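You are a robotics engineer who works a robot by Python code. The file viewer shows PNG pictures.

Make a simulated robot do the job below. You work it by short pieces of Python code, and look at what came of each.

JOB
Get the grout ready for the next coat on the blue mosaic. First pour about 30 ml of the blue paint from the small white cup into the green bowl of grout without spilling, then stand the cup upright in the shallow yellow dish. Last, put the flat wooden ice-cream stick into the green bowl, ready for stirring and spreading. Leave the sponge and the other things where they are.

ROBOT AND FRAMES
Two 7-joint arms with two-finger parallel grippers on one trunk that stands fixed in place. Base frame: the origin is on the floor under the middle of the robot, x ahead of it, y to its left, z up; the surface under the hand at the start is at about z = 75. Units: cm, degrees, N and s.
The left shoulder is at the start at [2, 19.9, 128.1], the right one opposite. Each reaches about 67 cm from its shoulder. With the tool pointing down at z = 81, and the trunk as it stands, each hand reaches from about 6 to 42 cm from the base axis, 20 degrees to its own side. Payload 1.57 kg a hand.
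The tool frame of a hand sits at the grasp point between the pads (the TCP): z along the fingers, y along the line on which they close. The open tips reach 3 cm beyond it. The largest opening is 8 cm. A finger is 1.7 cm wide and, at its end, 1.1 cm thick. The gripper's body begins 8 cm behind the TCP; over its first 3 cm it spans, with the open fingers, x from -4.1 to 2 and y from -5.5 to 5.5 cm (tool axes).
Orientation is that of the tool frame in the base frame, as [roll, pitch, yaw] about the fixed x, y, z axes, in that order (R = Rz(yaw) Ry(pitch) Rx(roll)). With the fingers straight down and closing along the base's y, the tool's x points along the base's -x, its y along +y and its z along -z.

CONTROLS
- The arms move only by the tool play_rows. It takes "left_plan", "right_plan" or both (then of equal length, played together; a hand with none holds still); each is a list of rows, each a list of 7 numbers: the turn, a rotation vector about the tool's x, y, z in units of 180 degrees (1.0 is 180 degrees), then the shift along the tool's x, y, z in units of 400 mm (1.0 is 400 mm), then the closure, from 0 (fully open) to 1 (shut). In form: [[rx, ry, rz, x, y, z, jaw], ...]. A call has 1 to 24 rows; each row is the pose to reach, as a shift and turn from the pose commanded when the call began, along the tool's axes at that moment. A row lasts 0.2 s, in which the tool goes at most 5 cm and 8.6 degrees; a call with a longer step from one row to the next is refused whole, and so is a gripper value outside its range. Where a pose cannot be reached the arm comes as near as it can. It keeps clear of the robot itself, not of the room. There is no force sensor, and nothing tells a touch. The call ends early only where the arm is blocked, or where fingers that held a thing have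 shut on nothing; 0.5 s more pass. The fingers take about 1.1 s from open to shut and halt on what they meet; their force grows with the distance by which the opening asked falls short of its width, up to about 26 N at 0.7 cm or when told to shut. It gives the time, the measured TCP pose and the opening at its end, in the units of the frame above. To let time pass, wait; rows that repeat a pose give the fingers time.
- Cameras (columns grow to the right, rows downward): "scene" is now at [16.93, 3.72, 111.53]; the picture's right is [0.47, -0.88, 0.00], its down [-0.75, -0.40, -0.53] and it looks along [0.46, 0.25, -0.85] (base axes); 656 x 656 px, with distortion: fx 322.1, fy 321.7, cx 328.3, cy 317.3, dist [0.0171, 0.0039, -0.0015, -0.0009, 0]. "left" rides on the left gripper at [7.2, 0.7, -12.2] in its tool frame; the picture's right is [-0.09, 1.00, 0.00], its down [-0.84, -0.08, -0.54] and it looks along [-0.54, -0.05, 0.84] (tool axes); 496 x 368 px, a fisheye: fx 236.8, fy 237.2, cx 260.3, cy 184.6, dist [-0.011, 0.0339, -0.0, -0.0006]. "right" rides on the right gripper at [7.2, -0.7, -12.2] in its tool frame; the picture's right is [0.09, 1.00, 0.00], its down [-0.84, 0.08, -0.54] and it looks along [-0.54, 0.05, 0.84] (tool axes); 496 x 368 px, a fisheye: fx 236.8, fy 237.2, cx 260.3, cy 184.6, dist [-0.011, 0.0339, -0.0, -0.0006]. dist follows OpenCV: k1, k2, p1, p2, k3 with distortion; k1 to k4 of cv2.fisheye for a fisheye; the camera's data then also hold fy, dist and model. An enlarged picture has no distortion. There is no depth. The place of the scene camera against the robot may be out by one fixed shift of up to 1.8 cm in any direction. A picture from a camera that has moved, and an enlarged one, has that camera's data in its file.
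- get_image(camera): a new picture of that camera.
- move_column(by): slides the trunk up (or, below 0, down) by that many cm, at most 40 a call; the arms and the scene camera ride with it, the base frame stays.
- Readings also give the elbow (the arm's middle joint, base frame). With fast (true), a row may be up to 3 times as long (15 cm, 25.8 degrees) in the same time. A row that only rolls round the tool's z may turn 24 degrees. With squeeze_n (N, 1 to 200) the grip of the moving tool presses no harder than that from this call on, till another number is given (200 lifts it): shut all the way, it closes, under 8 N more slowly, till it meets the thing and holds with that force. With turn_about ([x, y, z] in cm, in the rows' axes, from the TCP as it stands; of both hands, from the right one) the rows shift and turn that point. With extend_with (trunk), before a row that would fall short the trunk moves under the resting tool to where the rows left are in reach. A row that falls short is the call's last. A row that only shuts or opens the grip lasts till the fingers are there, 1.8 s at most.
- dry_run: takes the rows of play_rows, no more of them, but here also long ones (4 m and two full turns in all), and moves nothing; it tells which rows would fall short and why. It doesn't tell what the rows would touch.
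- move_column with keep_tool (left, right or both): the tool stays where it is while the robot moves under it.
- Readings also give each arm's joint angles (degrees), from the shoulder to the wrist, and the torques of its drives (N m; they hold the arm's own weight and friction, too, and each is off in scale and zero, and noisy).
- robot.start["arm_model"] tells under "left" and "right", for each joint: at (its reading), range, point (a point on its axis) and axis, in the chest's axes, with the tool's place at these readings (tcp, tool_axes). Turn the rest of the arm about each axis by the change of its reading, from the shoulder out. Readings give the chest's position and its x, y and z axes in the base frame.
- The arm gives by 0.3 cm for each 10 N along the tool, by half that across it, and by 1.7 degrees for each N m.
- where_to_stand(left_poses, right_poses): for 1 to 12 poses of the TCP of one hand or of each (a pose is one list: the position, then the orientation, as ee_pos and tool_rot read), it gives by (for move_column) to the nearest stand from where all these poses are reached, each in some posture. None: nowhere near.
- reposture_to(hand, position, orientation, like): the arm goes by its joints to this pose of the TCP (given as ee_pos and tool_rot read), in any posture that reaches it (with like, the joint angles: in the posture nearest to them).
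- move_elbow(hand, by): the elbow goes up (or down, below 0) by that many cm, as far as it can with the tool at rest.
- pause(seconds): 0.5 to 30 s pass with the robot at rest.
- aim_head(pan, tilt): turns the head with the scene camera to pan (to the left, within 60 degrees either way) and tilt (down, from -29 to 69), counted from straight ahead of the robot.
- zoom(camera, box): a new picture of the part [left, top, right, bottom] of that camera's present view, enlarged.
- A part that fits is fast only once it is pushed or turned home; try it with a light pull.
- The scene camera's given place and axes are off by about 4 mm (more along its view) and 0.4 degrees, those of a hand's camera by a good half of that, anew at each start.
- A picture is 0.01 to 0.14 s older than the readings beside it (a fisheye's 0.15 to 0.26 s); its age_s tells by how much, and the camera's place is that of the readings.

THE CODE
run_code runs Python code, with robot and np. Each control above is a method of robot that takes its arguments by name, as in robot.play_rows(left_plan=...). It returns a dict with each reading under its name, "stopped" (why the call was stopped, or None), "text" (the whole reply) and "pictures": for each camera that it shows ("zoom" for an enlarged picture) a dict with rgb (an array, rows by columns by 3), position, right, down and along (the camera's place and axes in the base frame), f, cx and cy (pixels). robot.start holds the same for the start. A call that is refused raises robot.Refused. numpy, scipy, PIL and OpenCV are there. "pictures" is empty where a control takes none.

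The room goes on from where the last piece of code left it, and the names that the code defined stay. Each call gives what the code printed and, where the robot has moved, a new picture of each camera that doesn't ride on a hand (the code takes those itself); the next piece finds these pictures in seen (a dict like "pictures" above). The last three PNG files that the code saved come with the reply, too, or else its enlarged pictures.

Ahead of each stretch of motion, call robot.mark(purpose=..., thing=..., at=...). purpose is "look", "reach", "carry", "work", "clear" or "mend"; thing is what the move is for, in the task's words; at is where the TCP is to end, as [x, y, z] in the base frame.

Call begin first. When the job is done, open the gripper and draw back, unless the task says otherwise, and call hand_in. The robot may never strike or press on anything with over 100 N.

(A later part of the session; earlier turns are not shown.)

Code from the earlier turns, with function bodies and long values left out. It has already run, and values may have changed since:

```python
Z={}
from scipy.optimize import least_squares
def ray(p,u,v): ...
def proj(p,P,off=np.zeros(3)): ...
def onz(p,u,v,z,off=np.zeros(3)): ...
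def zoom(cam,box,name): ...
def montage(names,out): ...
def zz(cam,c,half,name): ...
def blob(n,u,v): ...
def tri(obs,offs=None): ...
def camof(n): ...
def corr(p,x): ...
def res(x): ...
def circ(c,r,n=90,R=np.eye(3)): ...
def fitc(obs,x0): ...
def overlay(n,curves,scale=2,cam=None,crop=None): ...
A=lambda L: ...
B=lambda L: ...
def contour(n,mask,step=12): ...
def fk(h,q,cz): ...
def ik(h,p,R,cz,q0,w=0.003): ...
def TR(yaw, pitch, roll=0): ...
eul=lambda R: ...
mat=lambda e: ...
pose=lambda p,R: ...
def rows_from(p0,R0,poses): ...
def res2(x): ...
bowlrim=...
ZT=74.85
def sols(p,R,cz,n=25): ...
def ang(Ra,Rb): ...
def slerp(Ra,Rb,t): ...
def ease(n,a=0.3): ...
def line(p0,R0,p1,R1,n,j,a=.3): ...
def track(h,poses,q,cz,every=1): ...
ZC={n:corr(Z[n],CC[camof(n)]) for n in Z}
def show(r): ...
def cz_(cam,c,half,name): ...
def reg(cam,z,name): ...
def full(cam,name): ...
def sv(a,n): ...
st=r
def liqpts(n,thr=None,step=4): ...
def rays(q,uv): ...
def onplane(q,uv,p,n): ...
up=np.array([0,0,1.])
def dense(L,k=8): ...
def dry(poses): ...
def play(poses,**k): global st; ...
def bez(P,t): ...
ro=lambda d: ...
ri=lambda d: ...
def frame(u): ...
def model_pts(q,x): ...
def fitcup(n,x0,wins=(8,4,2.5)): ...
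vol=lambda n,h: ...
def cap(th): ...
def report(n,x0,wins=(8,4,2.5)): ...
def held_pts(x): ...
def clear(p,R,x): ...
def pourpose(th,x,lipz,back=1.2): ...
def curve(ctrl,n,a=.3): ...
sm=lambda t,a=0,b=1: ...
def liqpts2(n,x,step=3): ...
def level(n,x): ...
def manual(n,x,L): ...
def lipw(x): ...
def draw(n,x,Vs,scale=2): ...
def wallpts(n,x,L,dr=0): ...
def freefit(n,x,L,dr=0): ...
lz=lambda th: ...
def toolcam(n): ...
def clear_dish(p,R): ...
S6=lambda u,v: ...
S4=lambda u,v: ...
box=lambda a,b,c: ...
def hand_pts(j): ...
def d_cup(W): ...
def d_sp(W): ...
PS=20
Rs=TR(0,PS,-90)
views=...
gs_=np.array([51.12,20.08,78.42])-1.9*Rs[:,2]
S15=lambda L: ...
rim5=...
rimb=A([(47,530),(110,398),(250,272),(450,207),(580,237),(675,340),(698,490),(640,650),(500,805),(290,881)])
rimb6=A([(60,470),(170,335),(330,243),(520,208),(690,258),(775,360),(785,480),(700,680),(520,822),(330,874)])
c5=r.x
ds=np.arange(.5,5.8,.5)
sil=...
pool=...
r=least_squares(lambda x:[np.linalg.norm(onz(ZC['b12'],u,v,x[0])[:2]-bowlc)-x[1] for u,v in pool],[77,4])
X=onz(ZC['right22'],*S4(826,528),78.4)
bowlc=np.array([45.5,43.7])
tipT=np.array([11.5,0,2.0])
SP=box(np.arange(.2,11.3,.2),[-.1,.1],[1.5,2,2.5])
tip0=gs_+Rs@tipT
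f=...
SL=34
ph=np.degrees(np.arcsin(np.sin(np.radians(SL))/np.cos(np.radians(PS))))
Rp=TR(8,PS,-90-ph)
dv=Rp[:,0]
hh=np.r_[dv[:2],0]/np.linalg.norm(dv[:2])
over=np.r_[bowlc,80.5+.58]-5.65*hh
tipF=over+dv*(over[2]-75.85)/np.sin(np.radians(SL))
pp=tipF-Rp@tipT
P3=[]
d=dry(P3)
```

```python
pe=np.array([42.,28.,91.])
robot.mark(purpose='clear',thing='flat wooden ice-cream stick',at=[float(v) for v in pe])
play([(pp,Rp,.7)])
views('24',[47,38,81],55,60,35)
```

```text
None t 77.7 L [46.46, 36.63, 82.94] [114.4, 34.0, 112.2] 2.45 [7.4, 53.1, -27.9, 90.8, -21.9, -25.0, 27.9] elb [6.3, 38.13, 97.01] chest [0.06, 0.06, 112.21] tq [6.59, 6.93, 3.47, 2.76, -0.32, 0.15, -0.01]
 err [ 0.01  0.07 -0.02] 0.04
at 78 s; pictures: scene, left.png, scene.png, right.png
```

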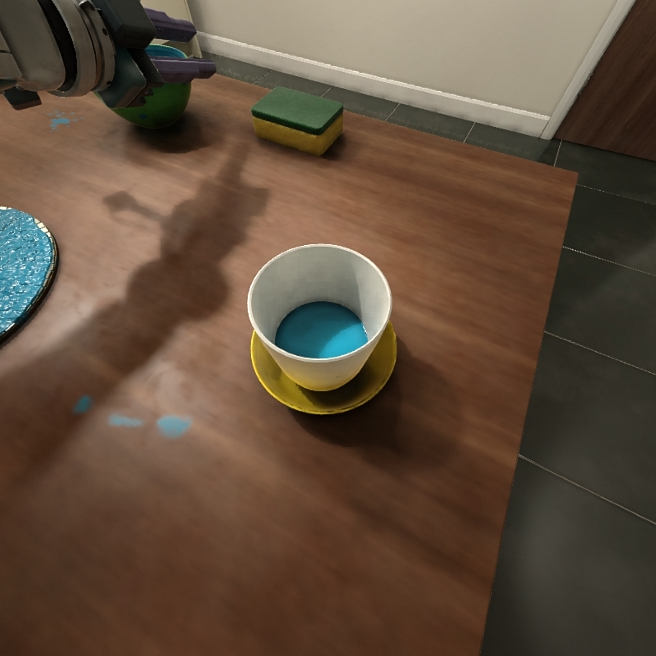

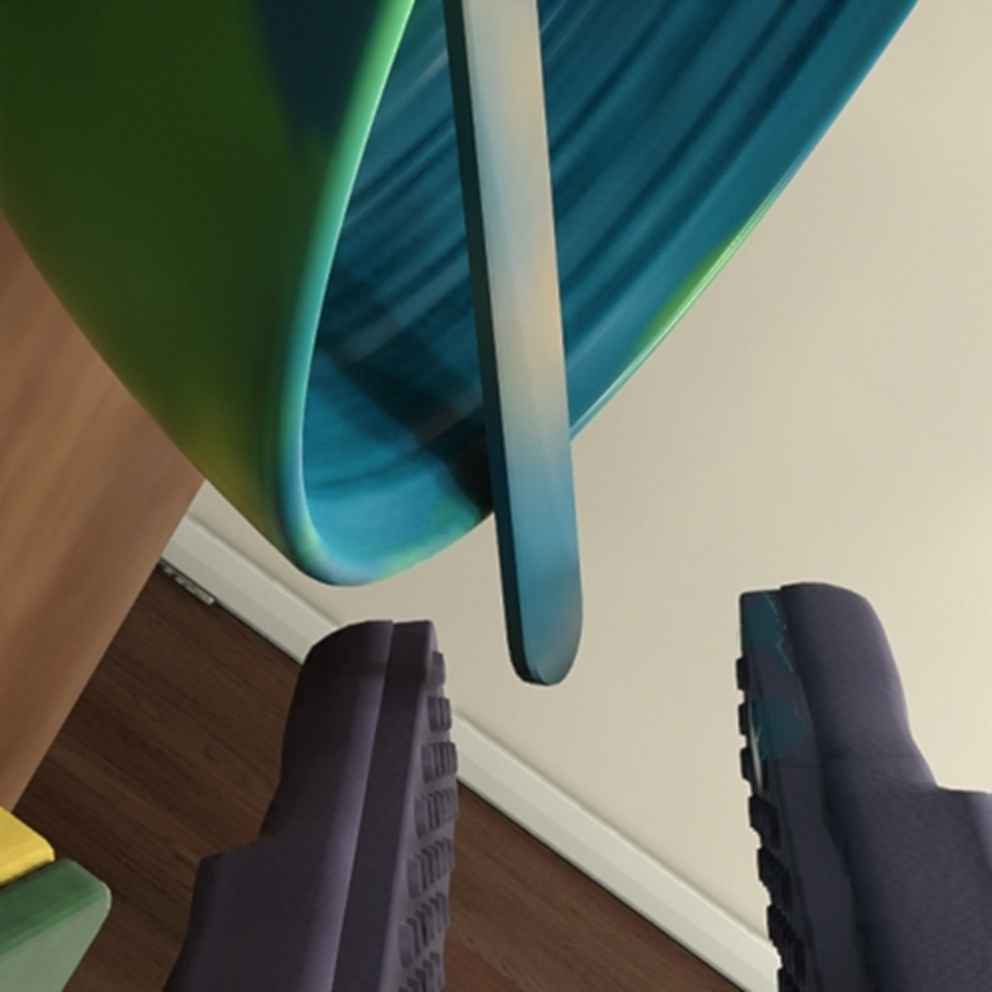

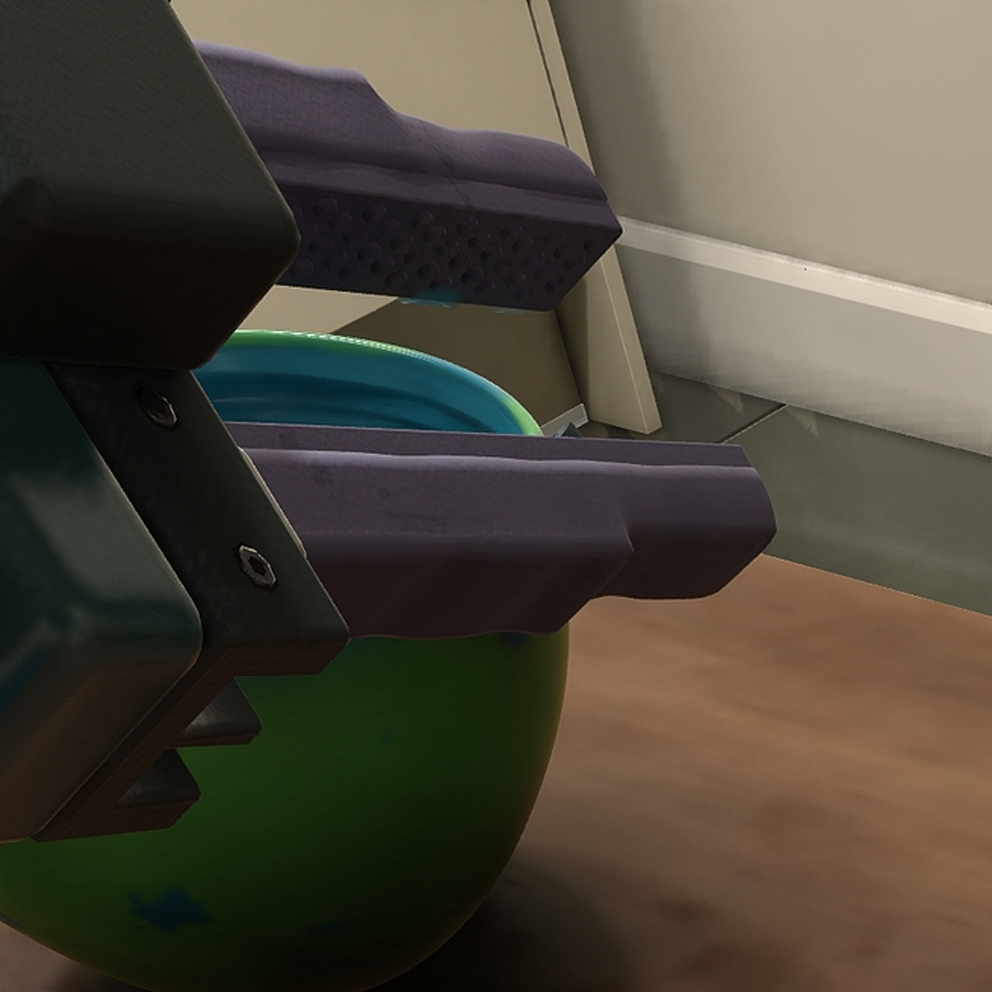

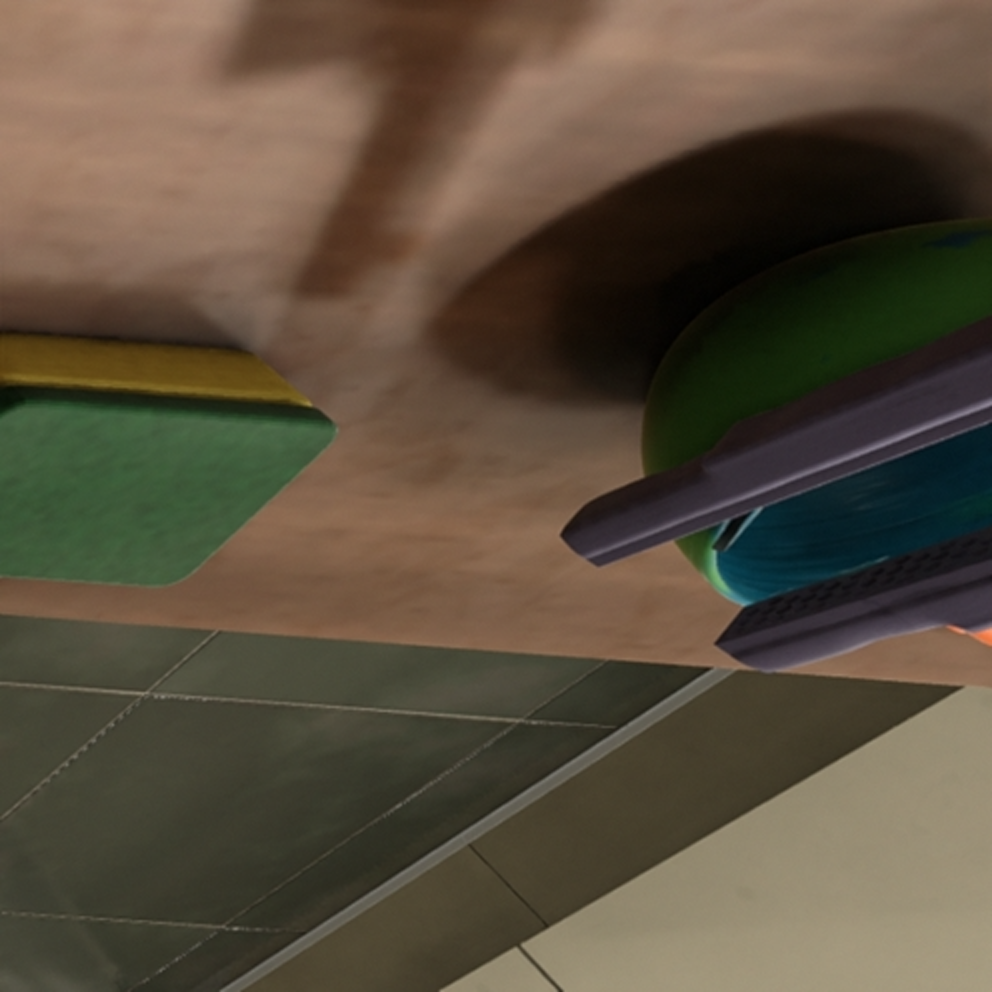

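```python
pe=np.array([41.,34.,91.]); Re=TR(8,PS,-65)
P4=[(p,slerp(Rp,Re,np.clip((k-.25)/.75,0,1)),float(.7*(1-np.clip((k-.4)/.5,0,1)))) for p,k in curve([pp,pp-3*Rp[:,0]-3*Rp[:,2],pe-[0,0,3],pe],14,.25)]
print([f(hand_pts(j)@R.T+p).round(1).item() for p,R,j in P4],max(ang(a[1],b[1]) for a,b in zip(P4[:-1],P4[1:])))
d=dry(P4); print(d)
if d=='every row is in reach':
    robot.mark(purpose='clear',thing='flat wooden ice-cream stick',at=[float(v) for v in pe])
    play(P4)
    views('25',[45.5,43,78.5],75,70,35)
    sv(overlay('fleft25',[]),'right.png')
```

```text
[1.6, 1.9, 2.4, 2.9, 3.4, 3.7, 3.9, 4.0, 4.1, 4.3, 4.6, 5.1, 5.6, 5.7] 7.759075240873628
every row is in reach
None t 81.0 L [41.07, 34.0, 90.92] [111.9, -23.3, 88.9] 7.99 [7.6, 80.2, -39.4, 123.2, -17.7, -46.9, -16.0] elb [4.82, 43.29, 106.64] chest [0.06, 0.06, 112.21] tq [5.59, 6.69, 3.64, 1.77, -0.46, -0.3, -0.05]
 err [ 0.07  0.   -0.08] 0.11
at 81 s; pictures: scene, left.png, scene.png, right.png
```

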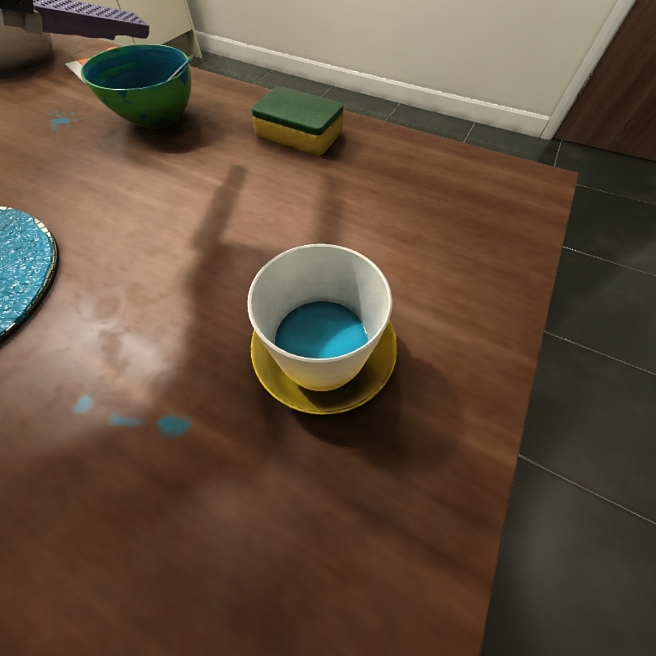

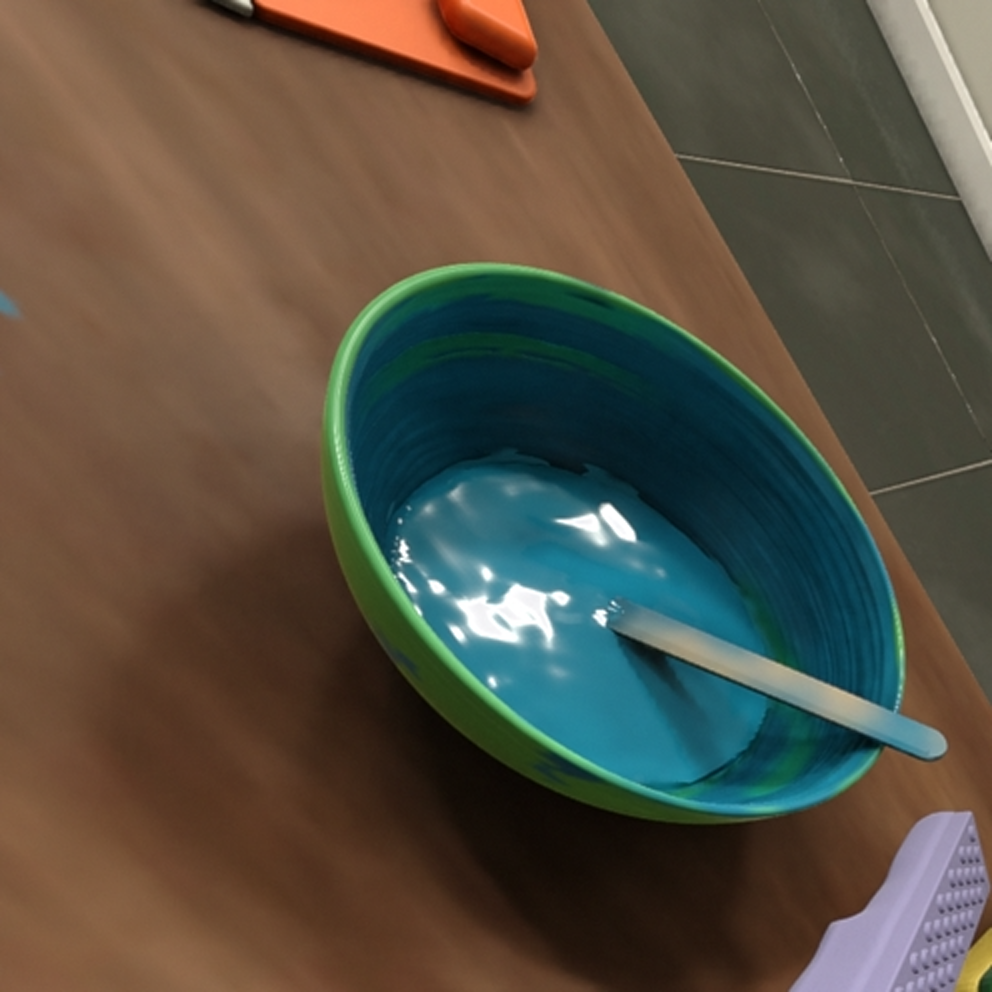

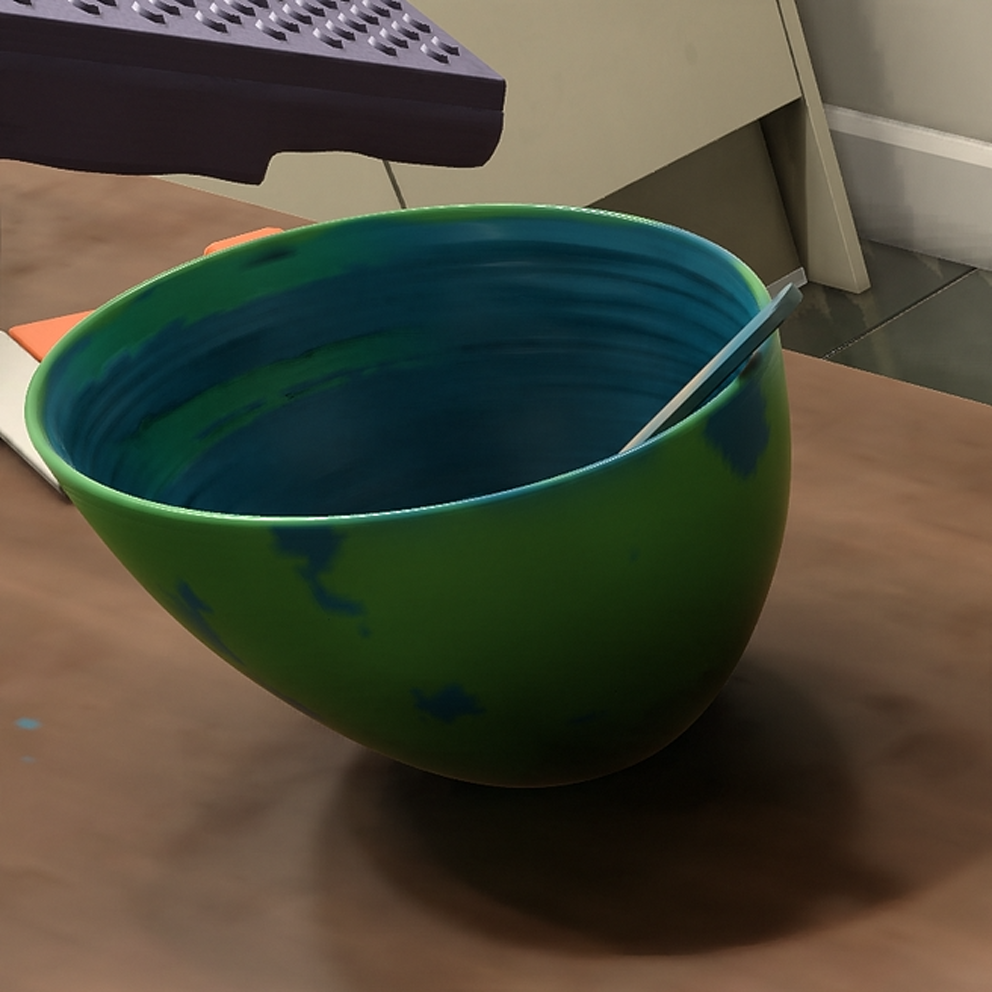

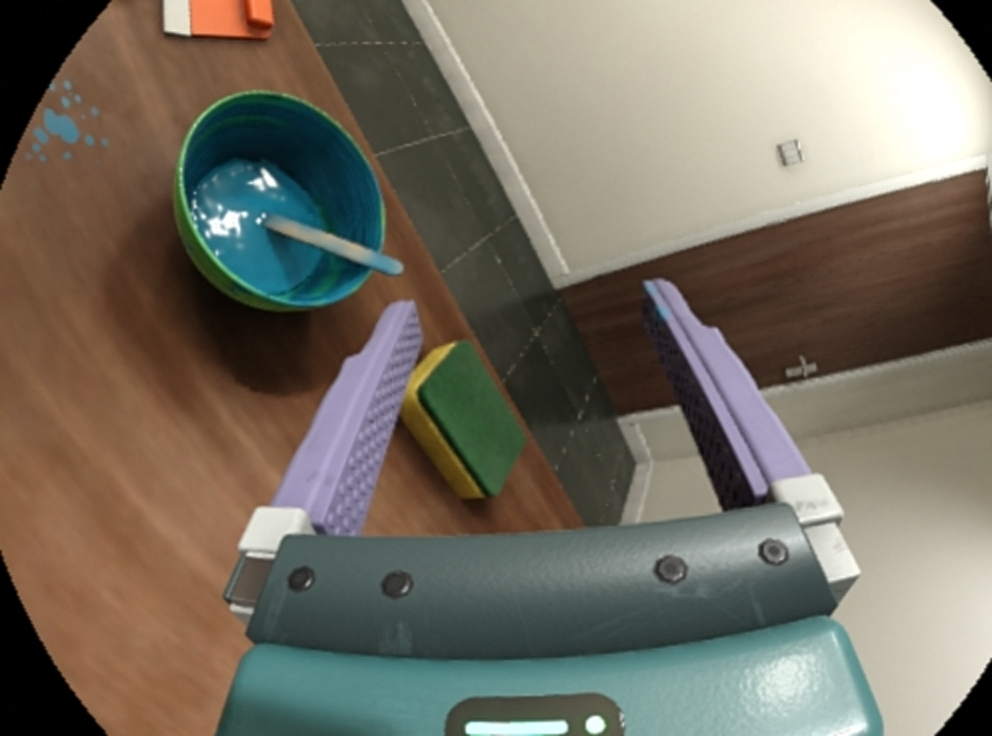

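```python
cz_('scene',(322,330),110,'e1'); cz_('right',(428,50),48,'e2'); cz_('left',(140,100),75,'e3')
sv(Z['e1']['rgb'],'a.png'); montage(['e2','e3'],'b.png'); full('right','e4'); sv(overlay('e4',[]),'right.png')
```

```text
at 81 s; pictures: a.png, b.png, right.png
```

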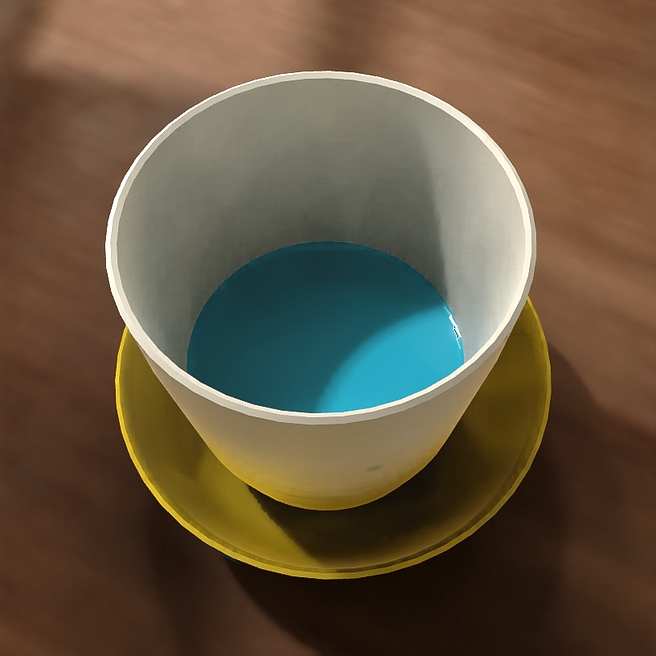

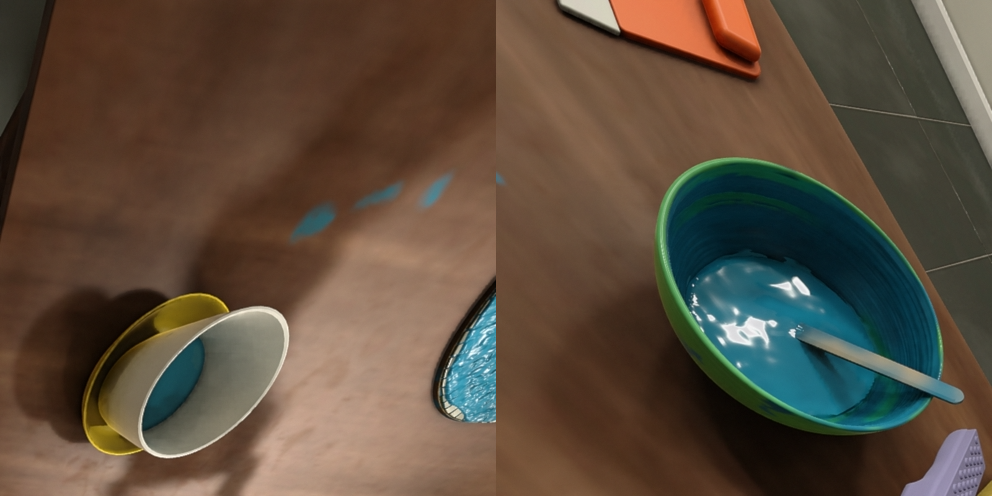

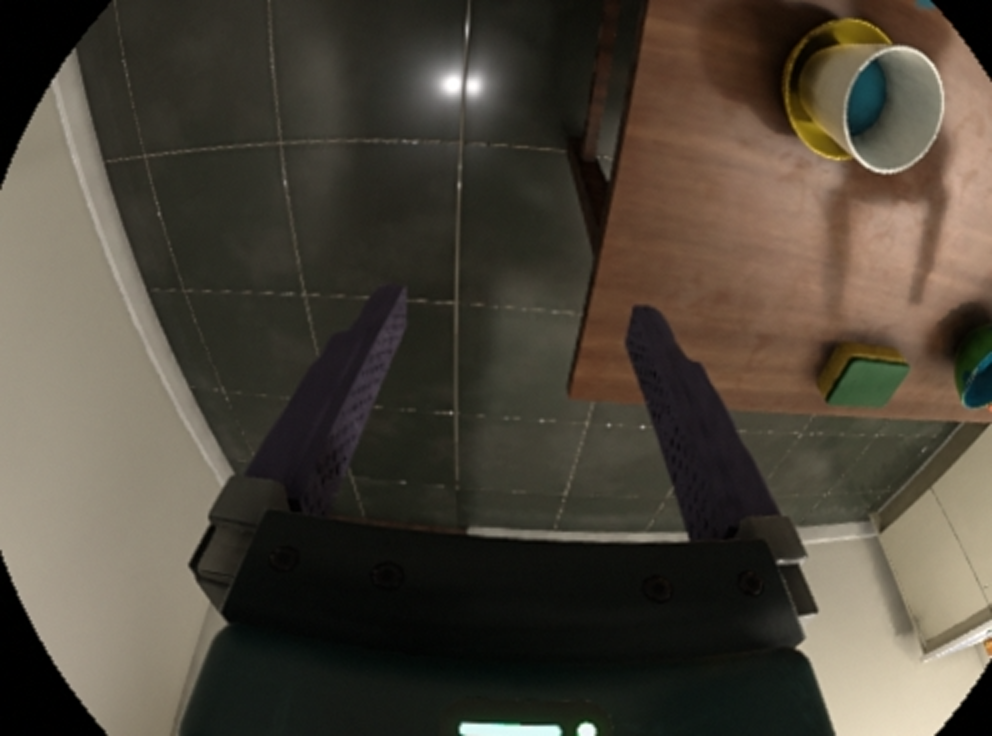

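Request:
hand_in()

```text
Handed in.
```

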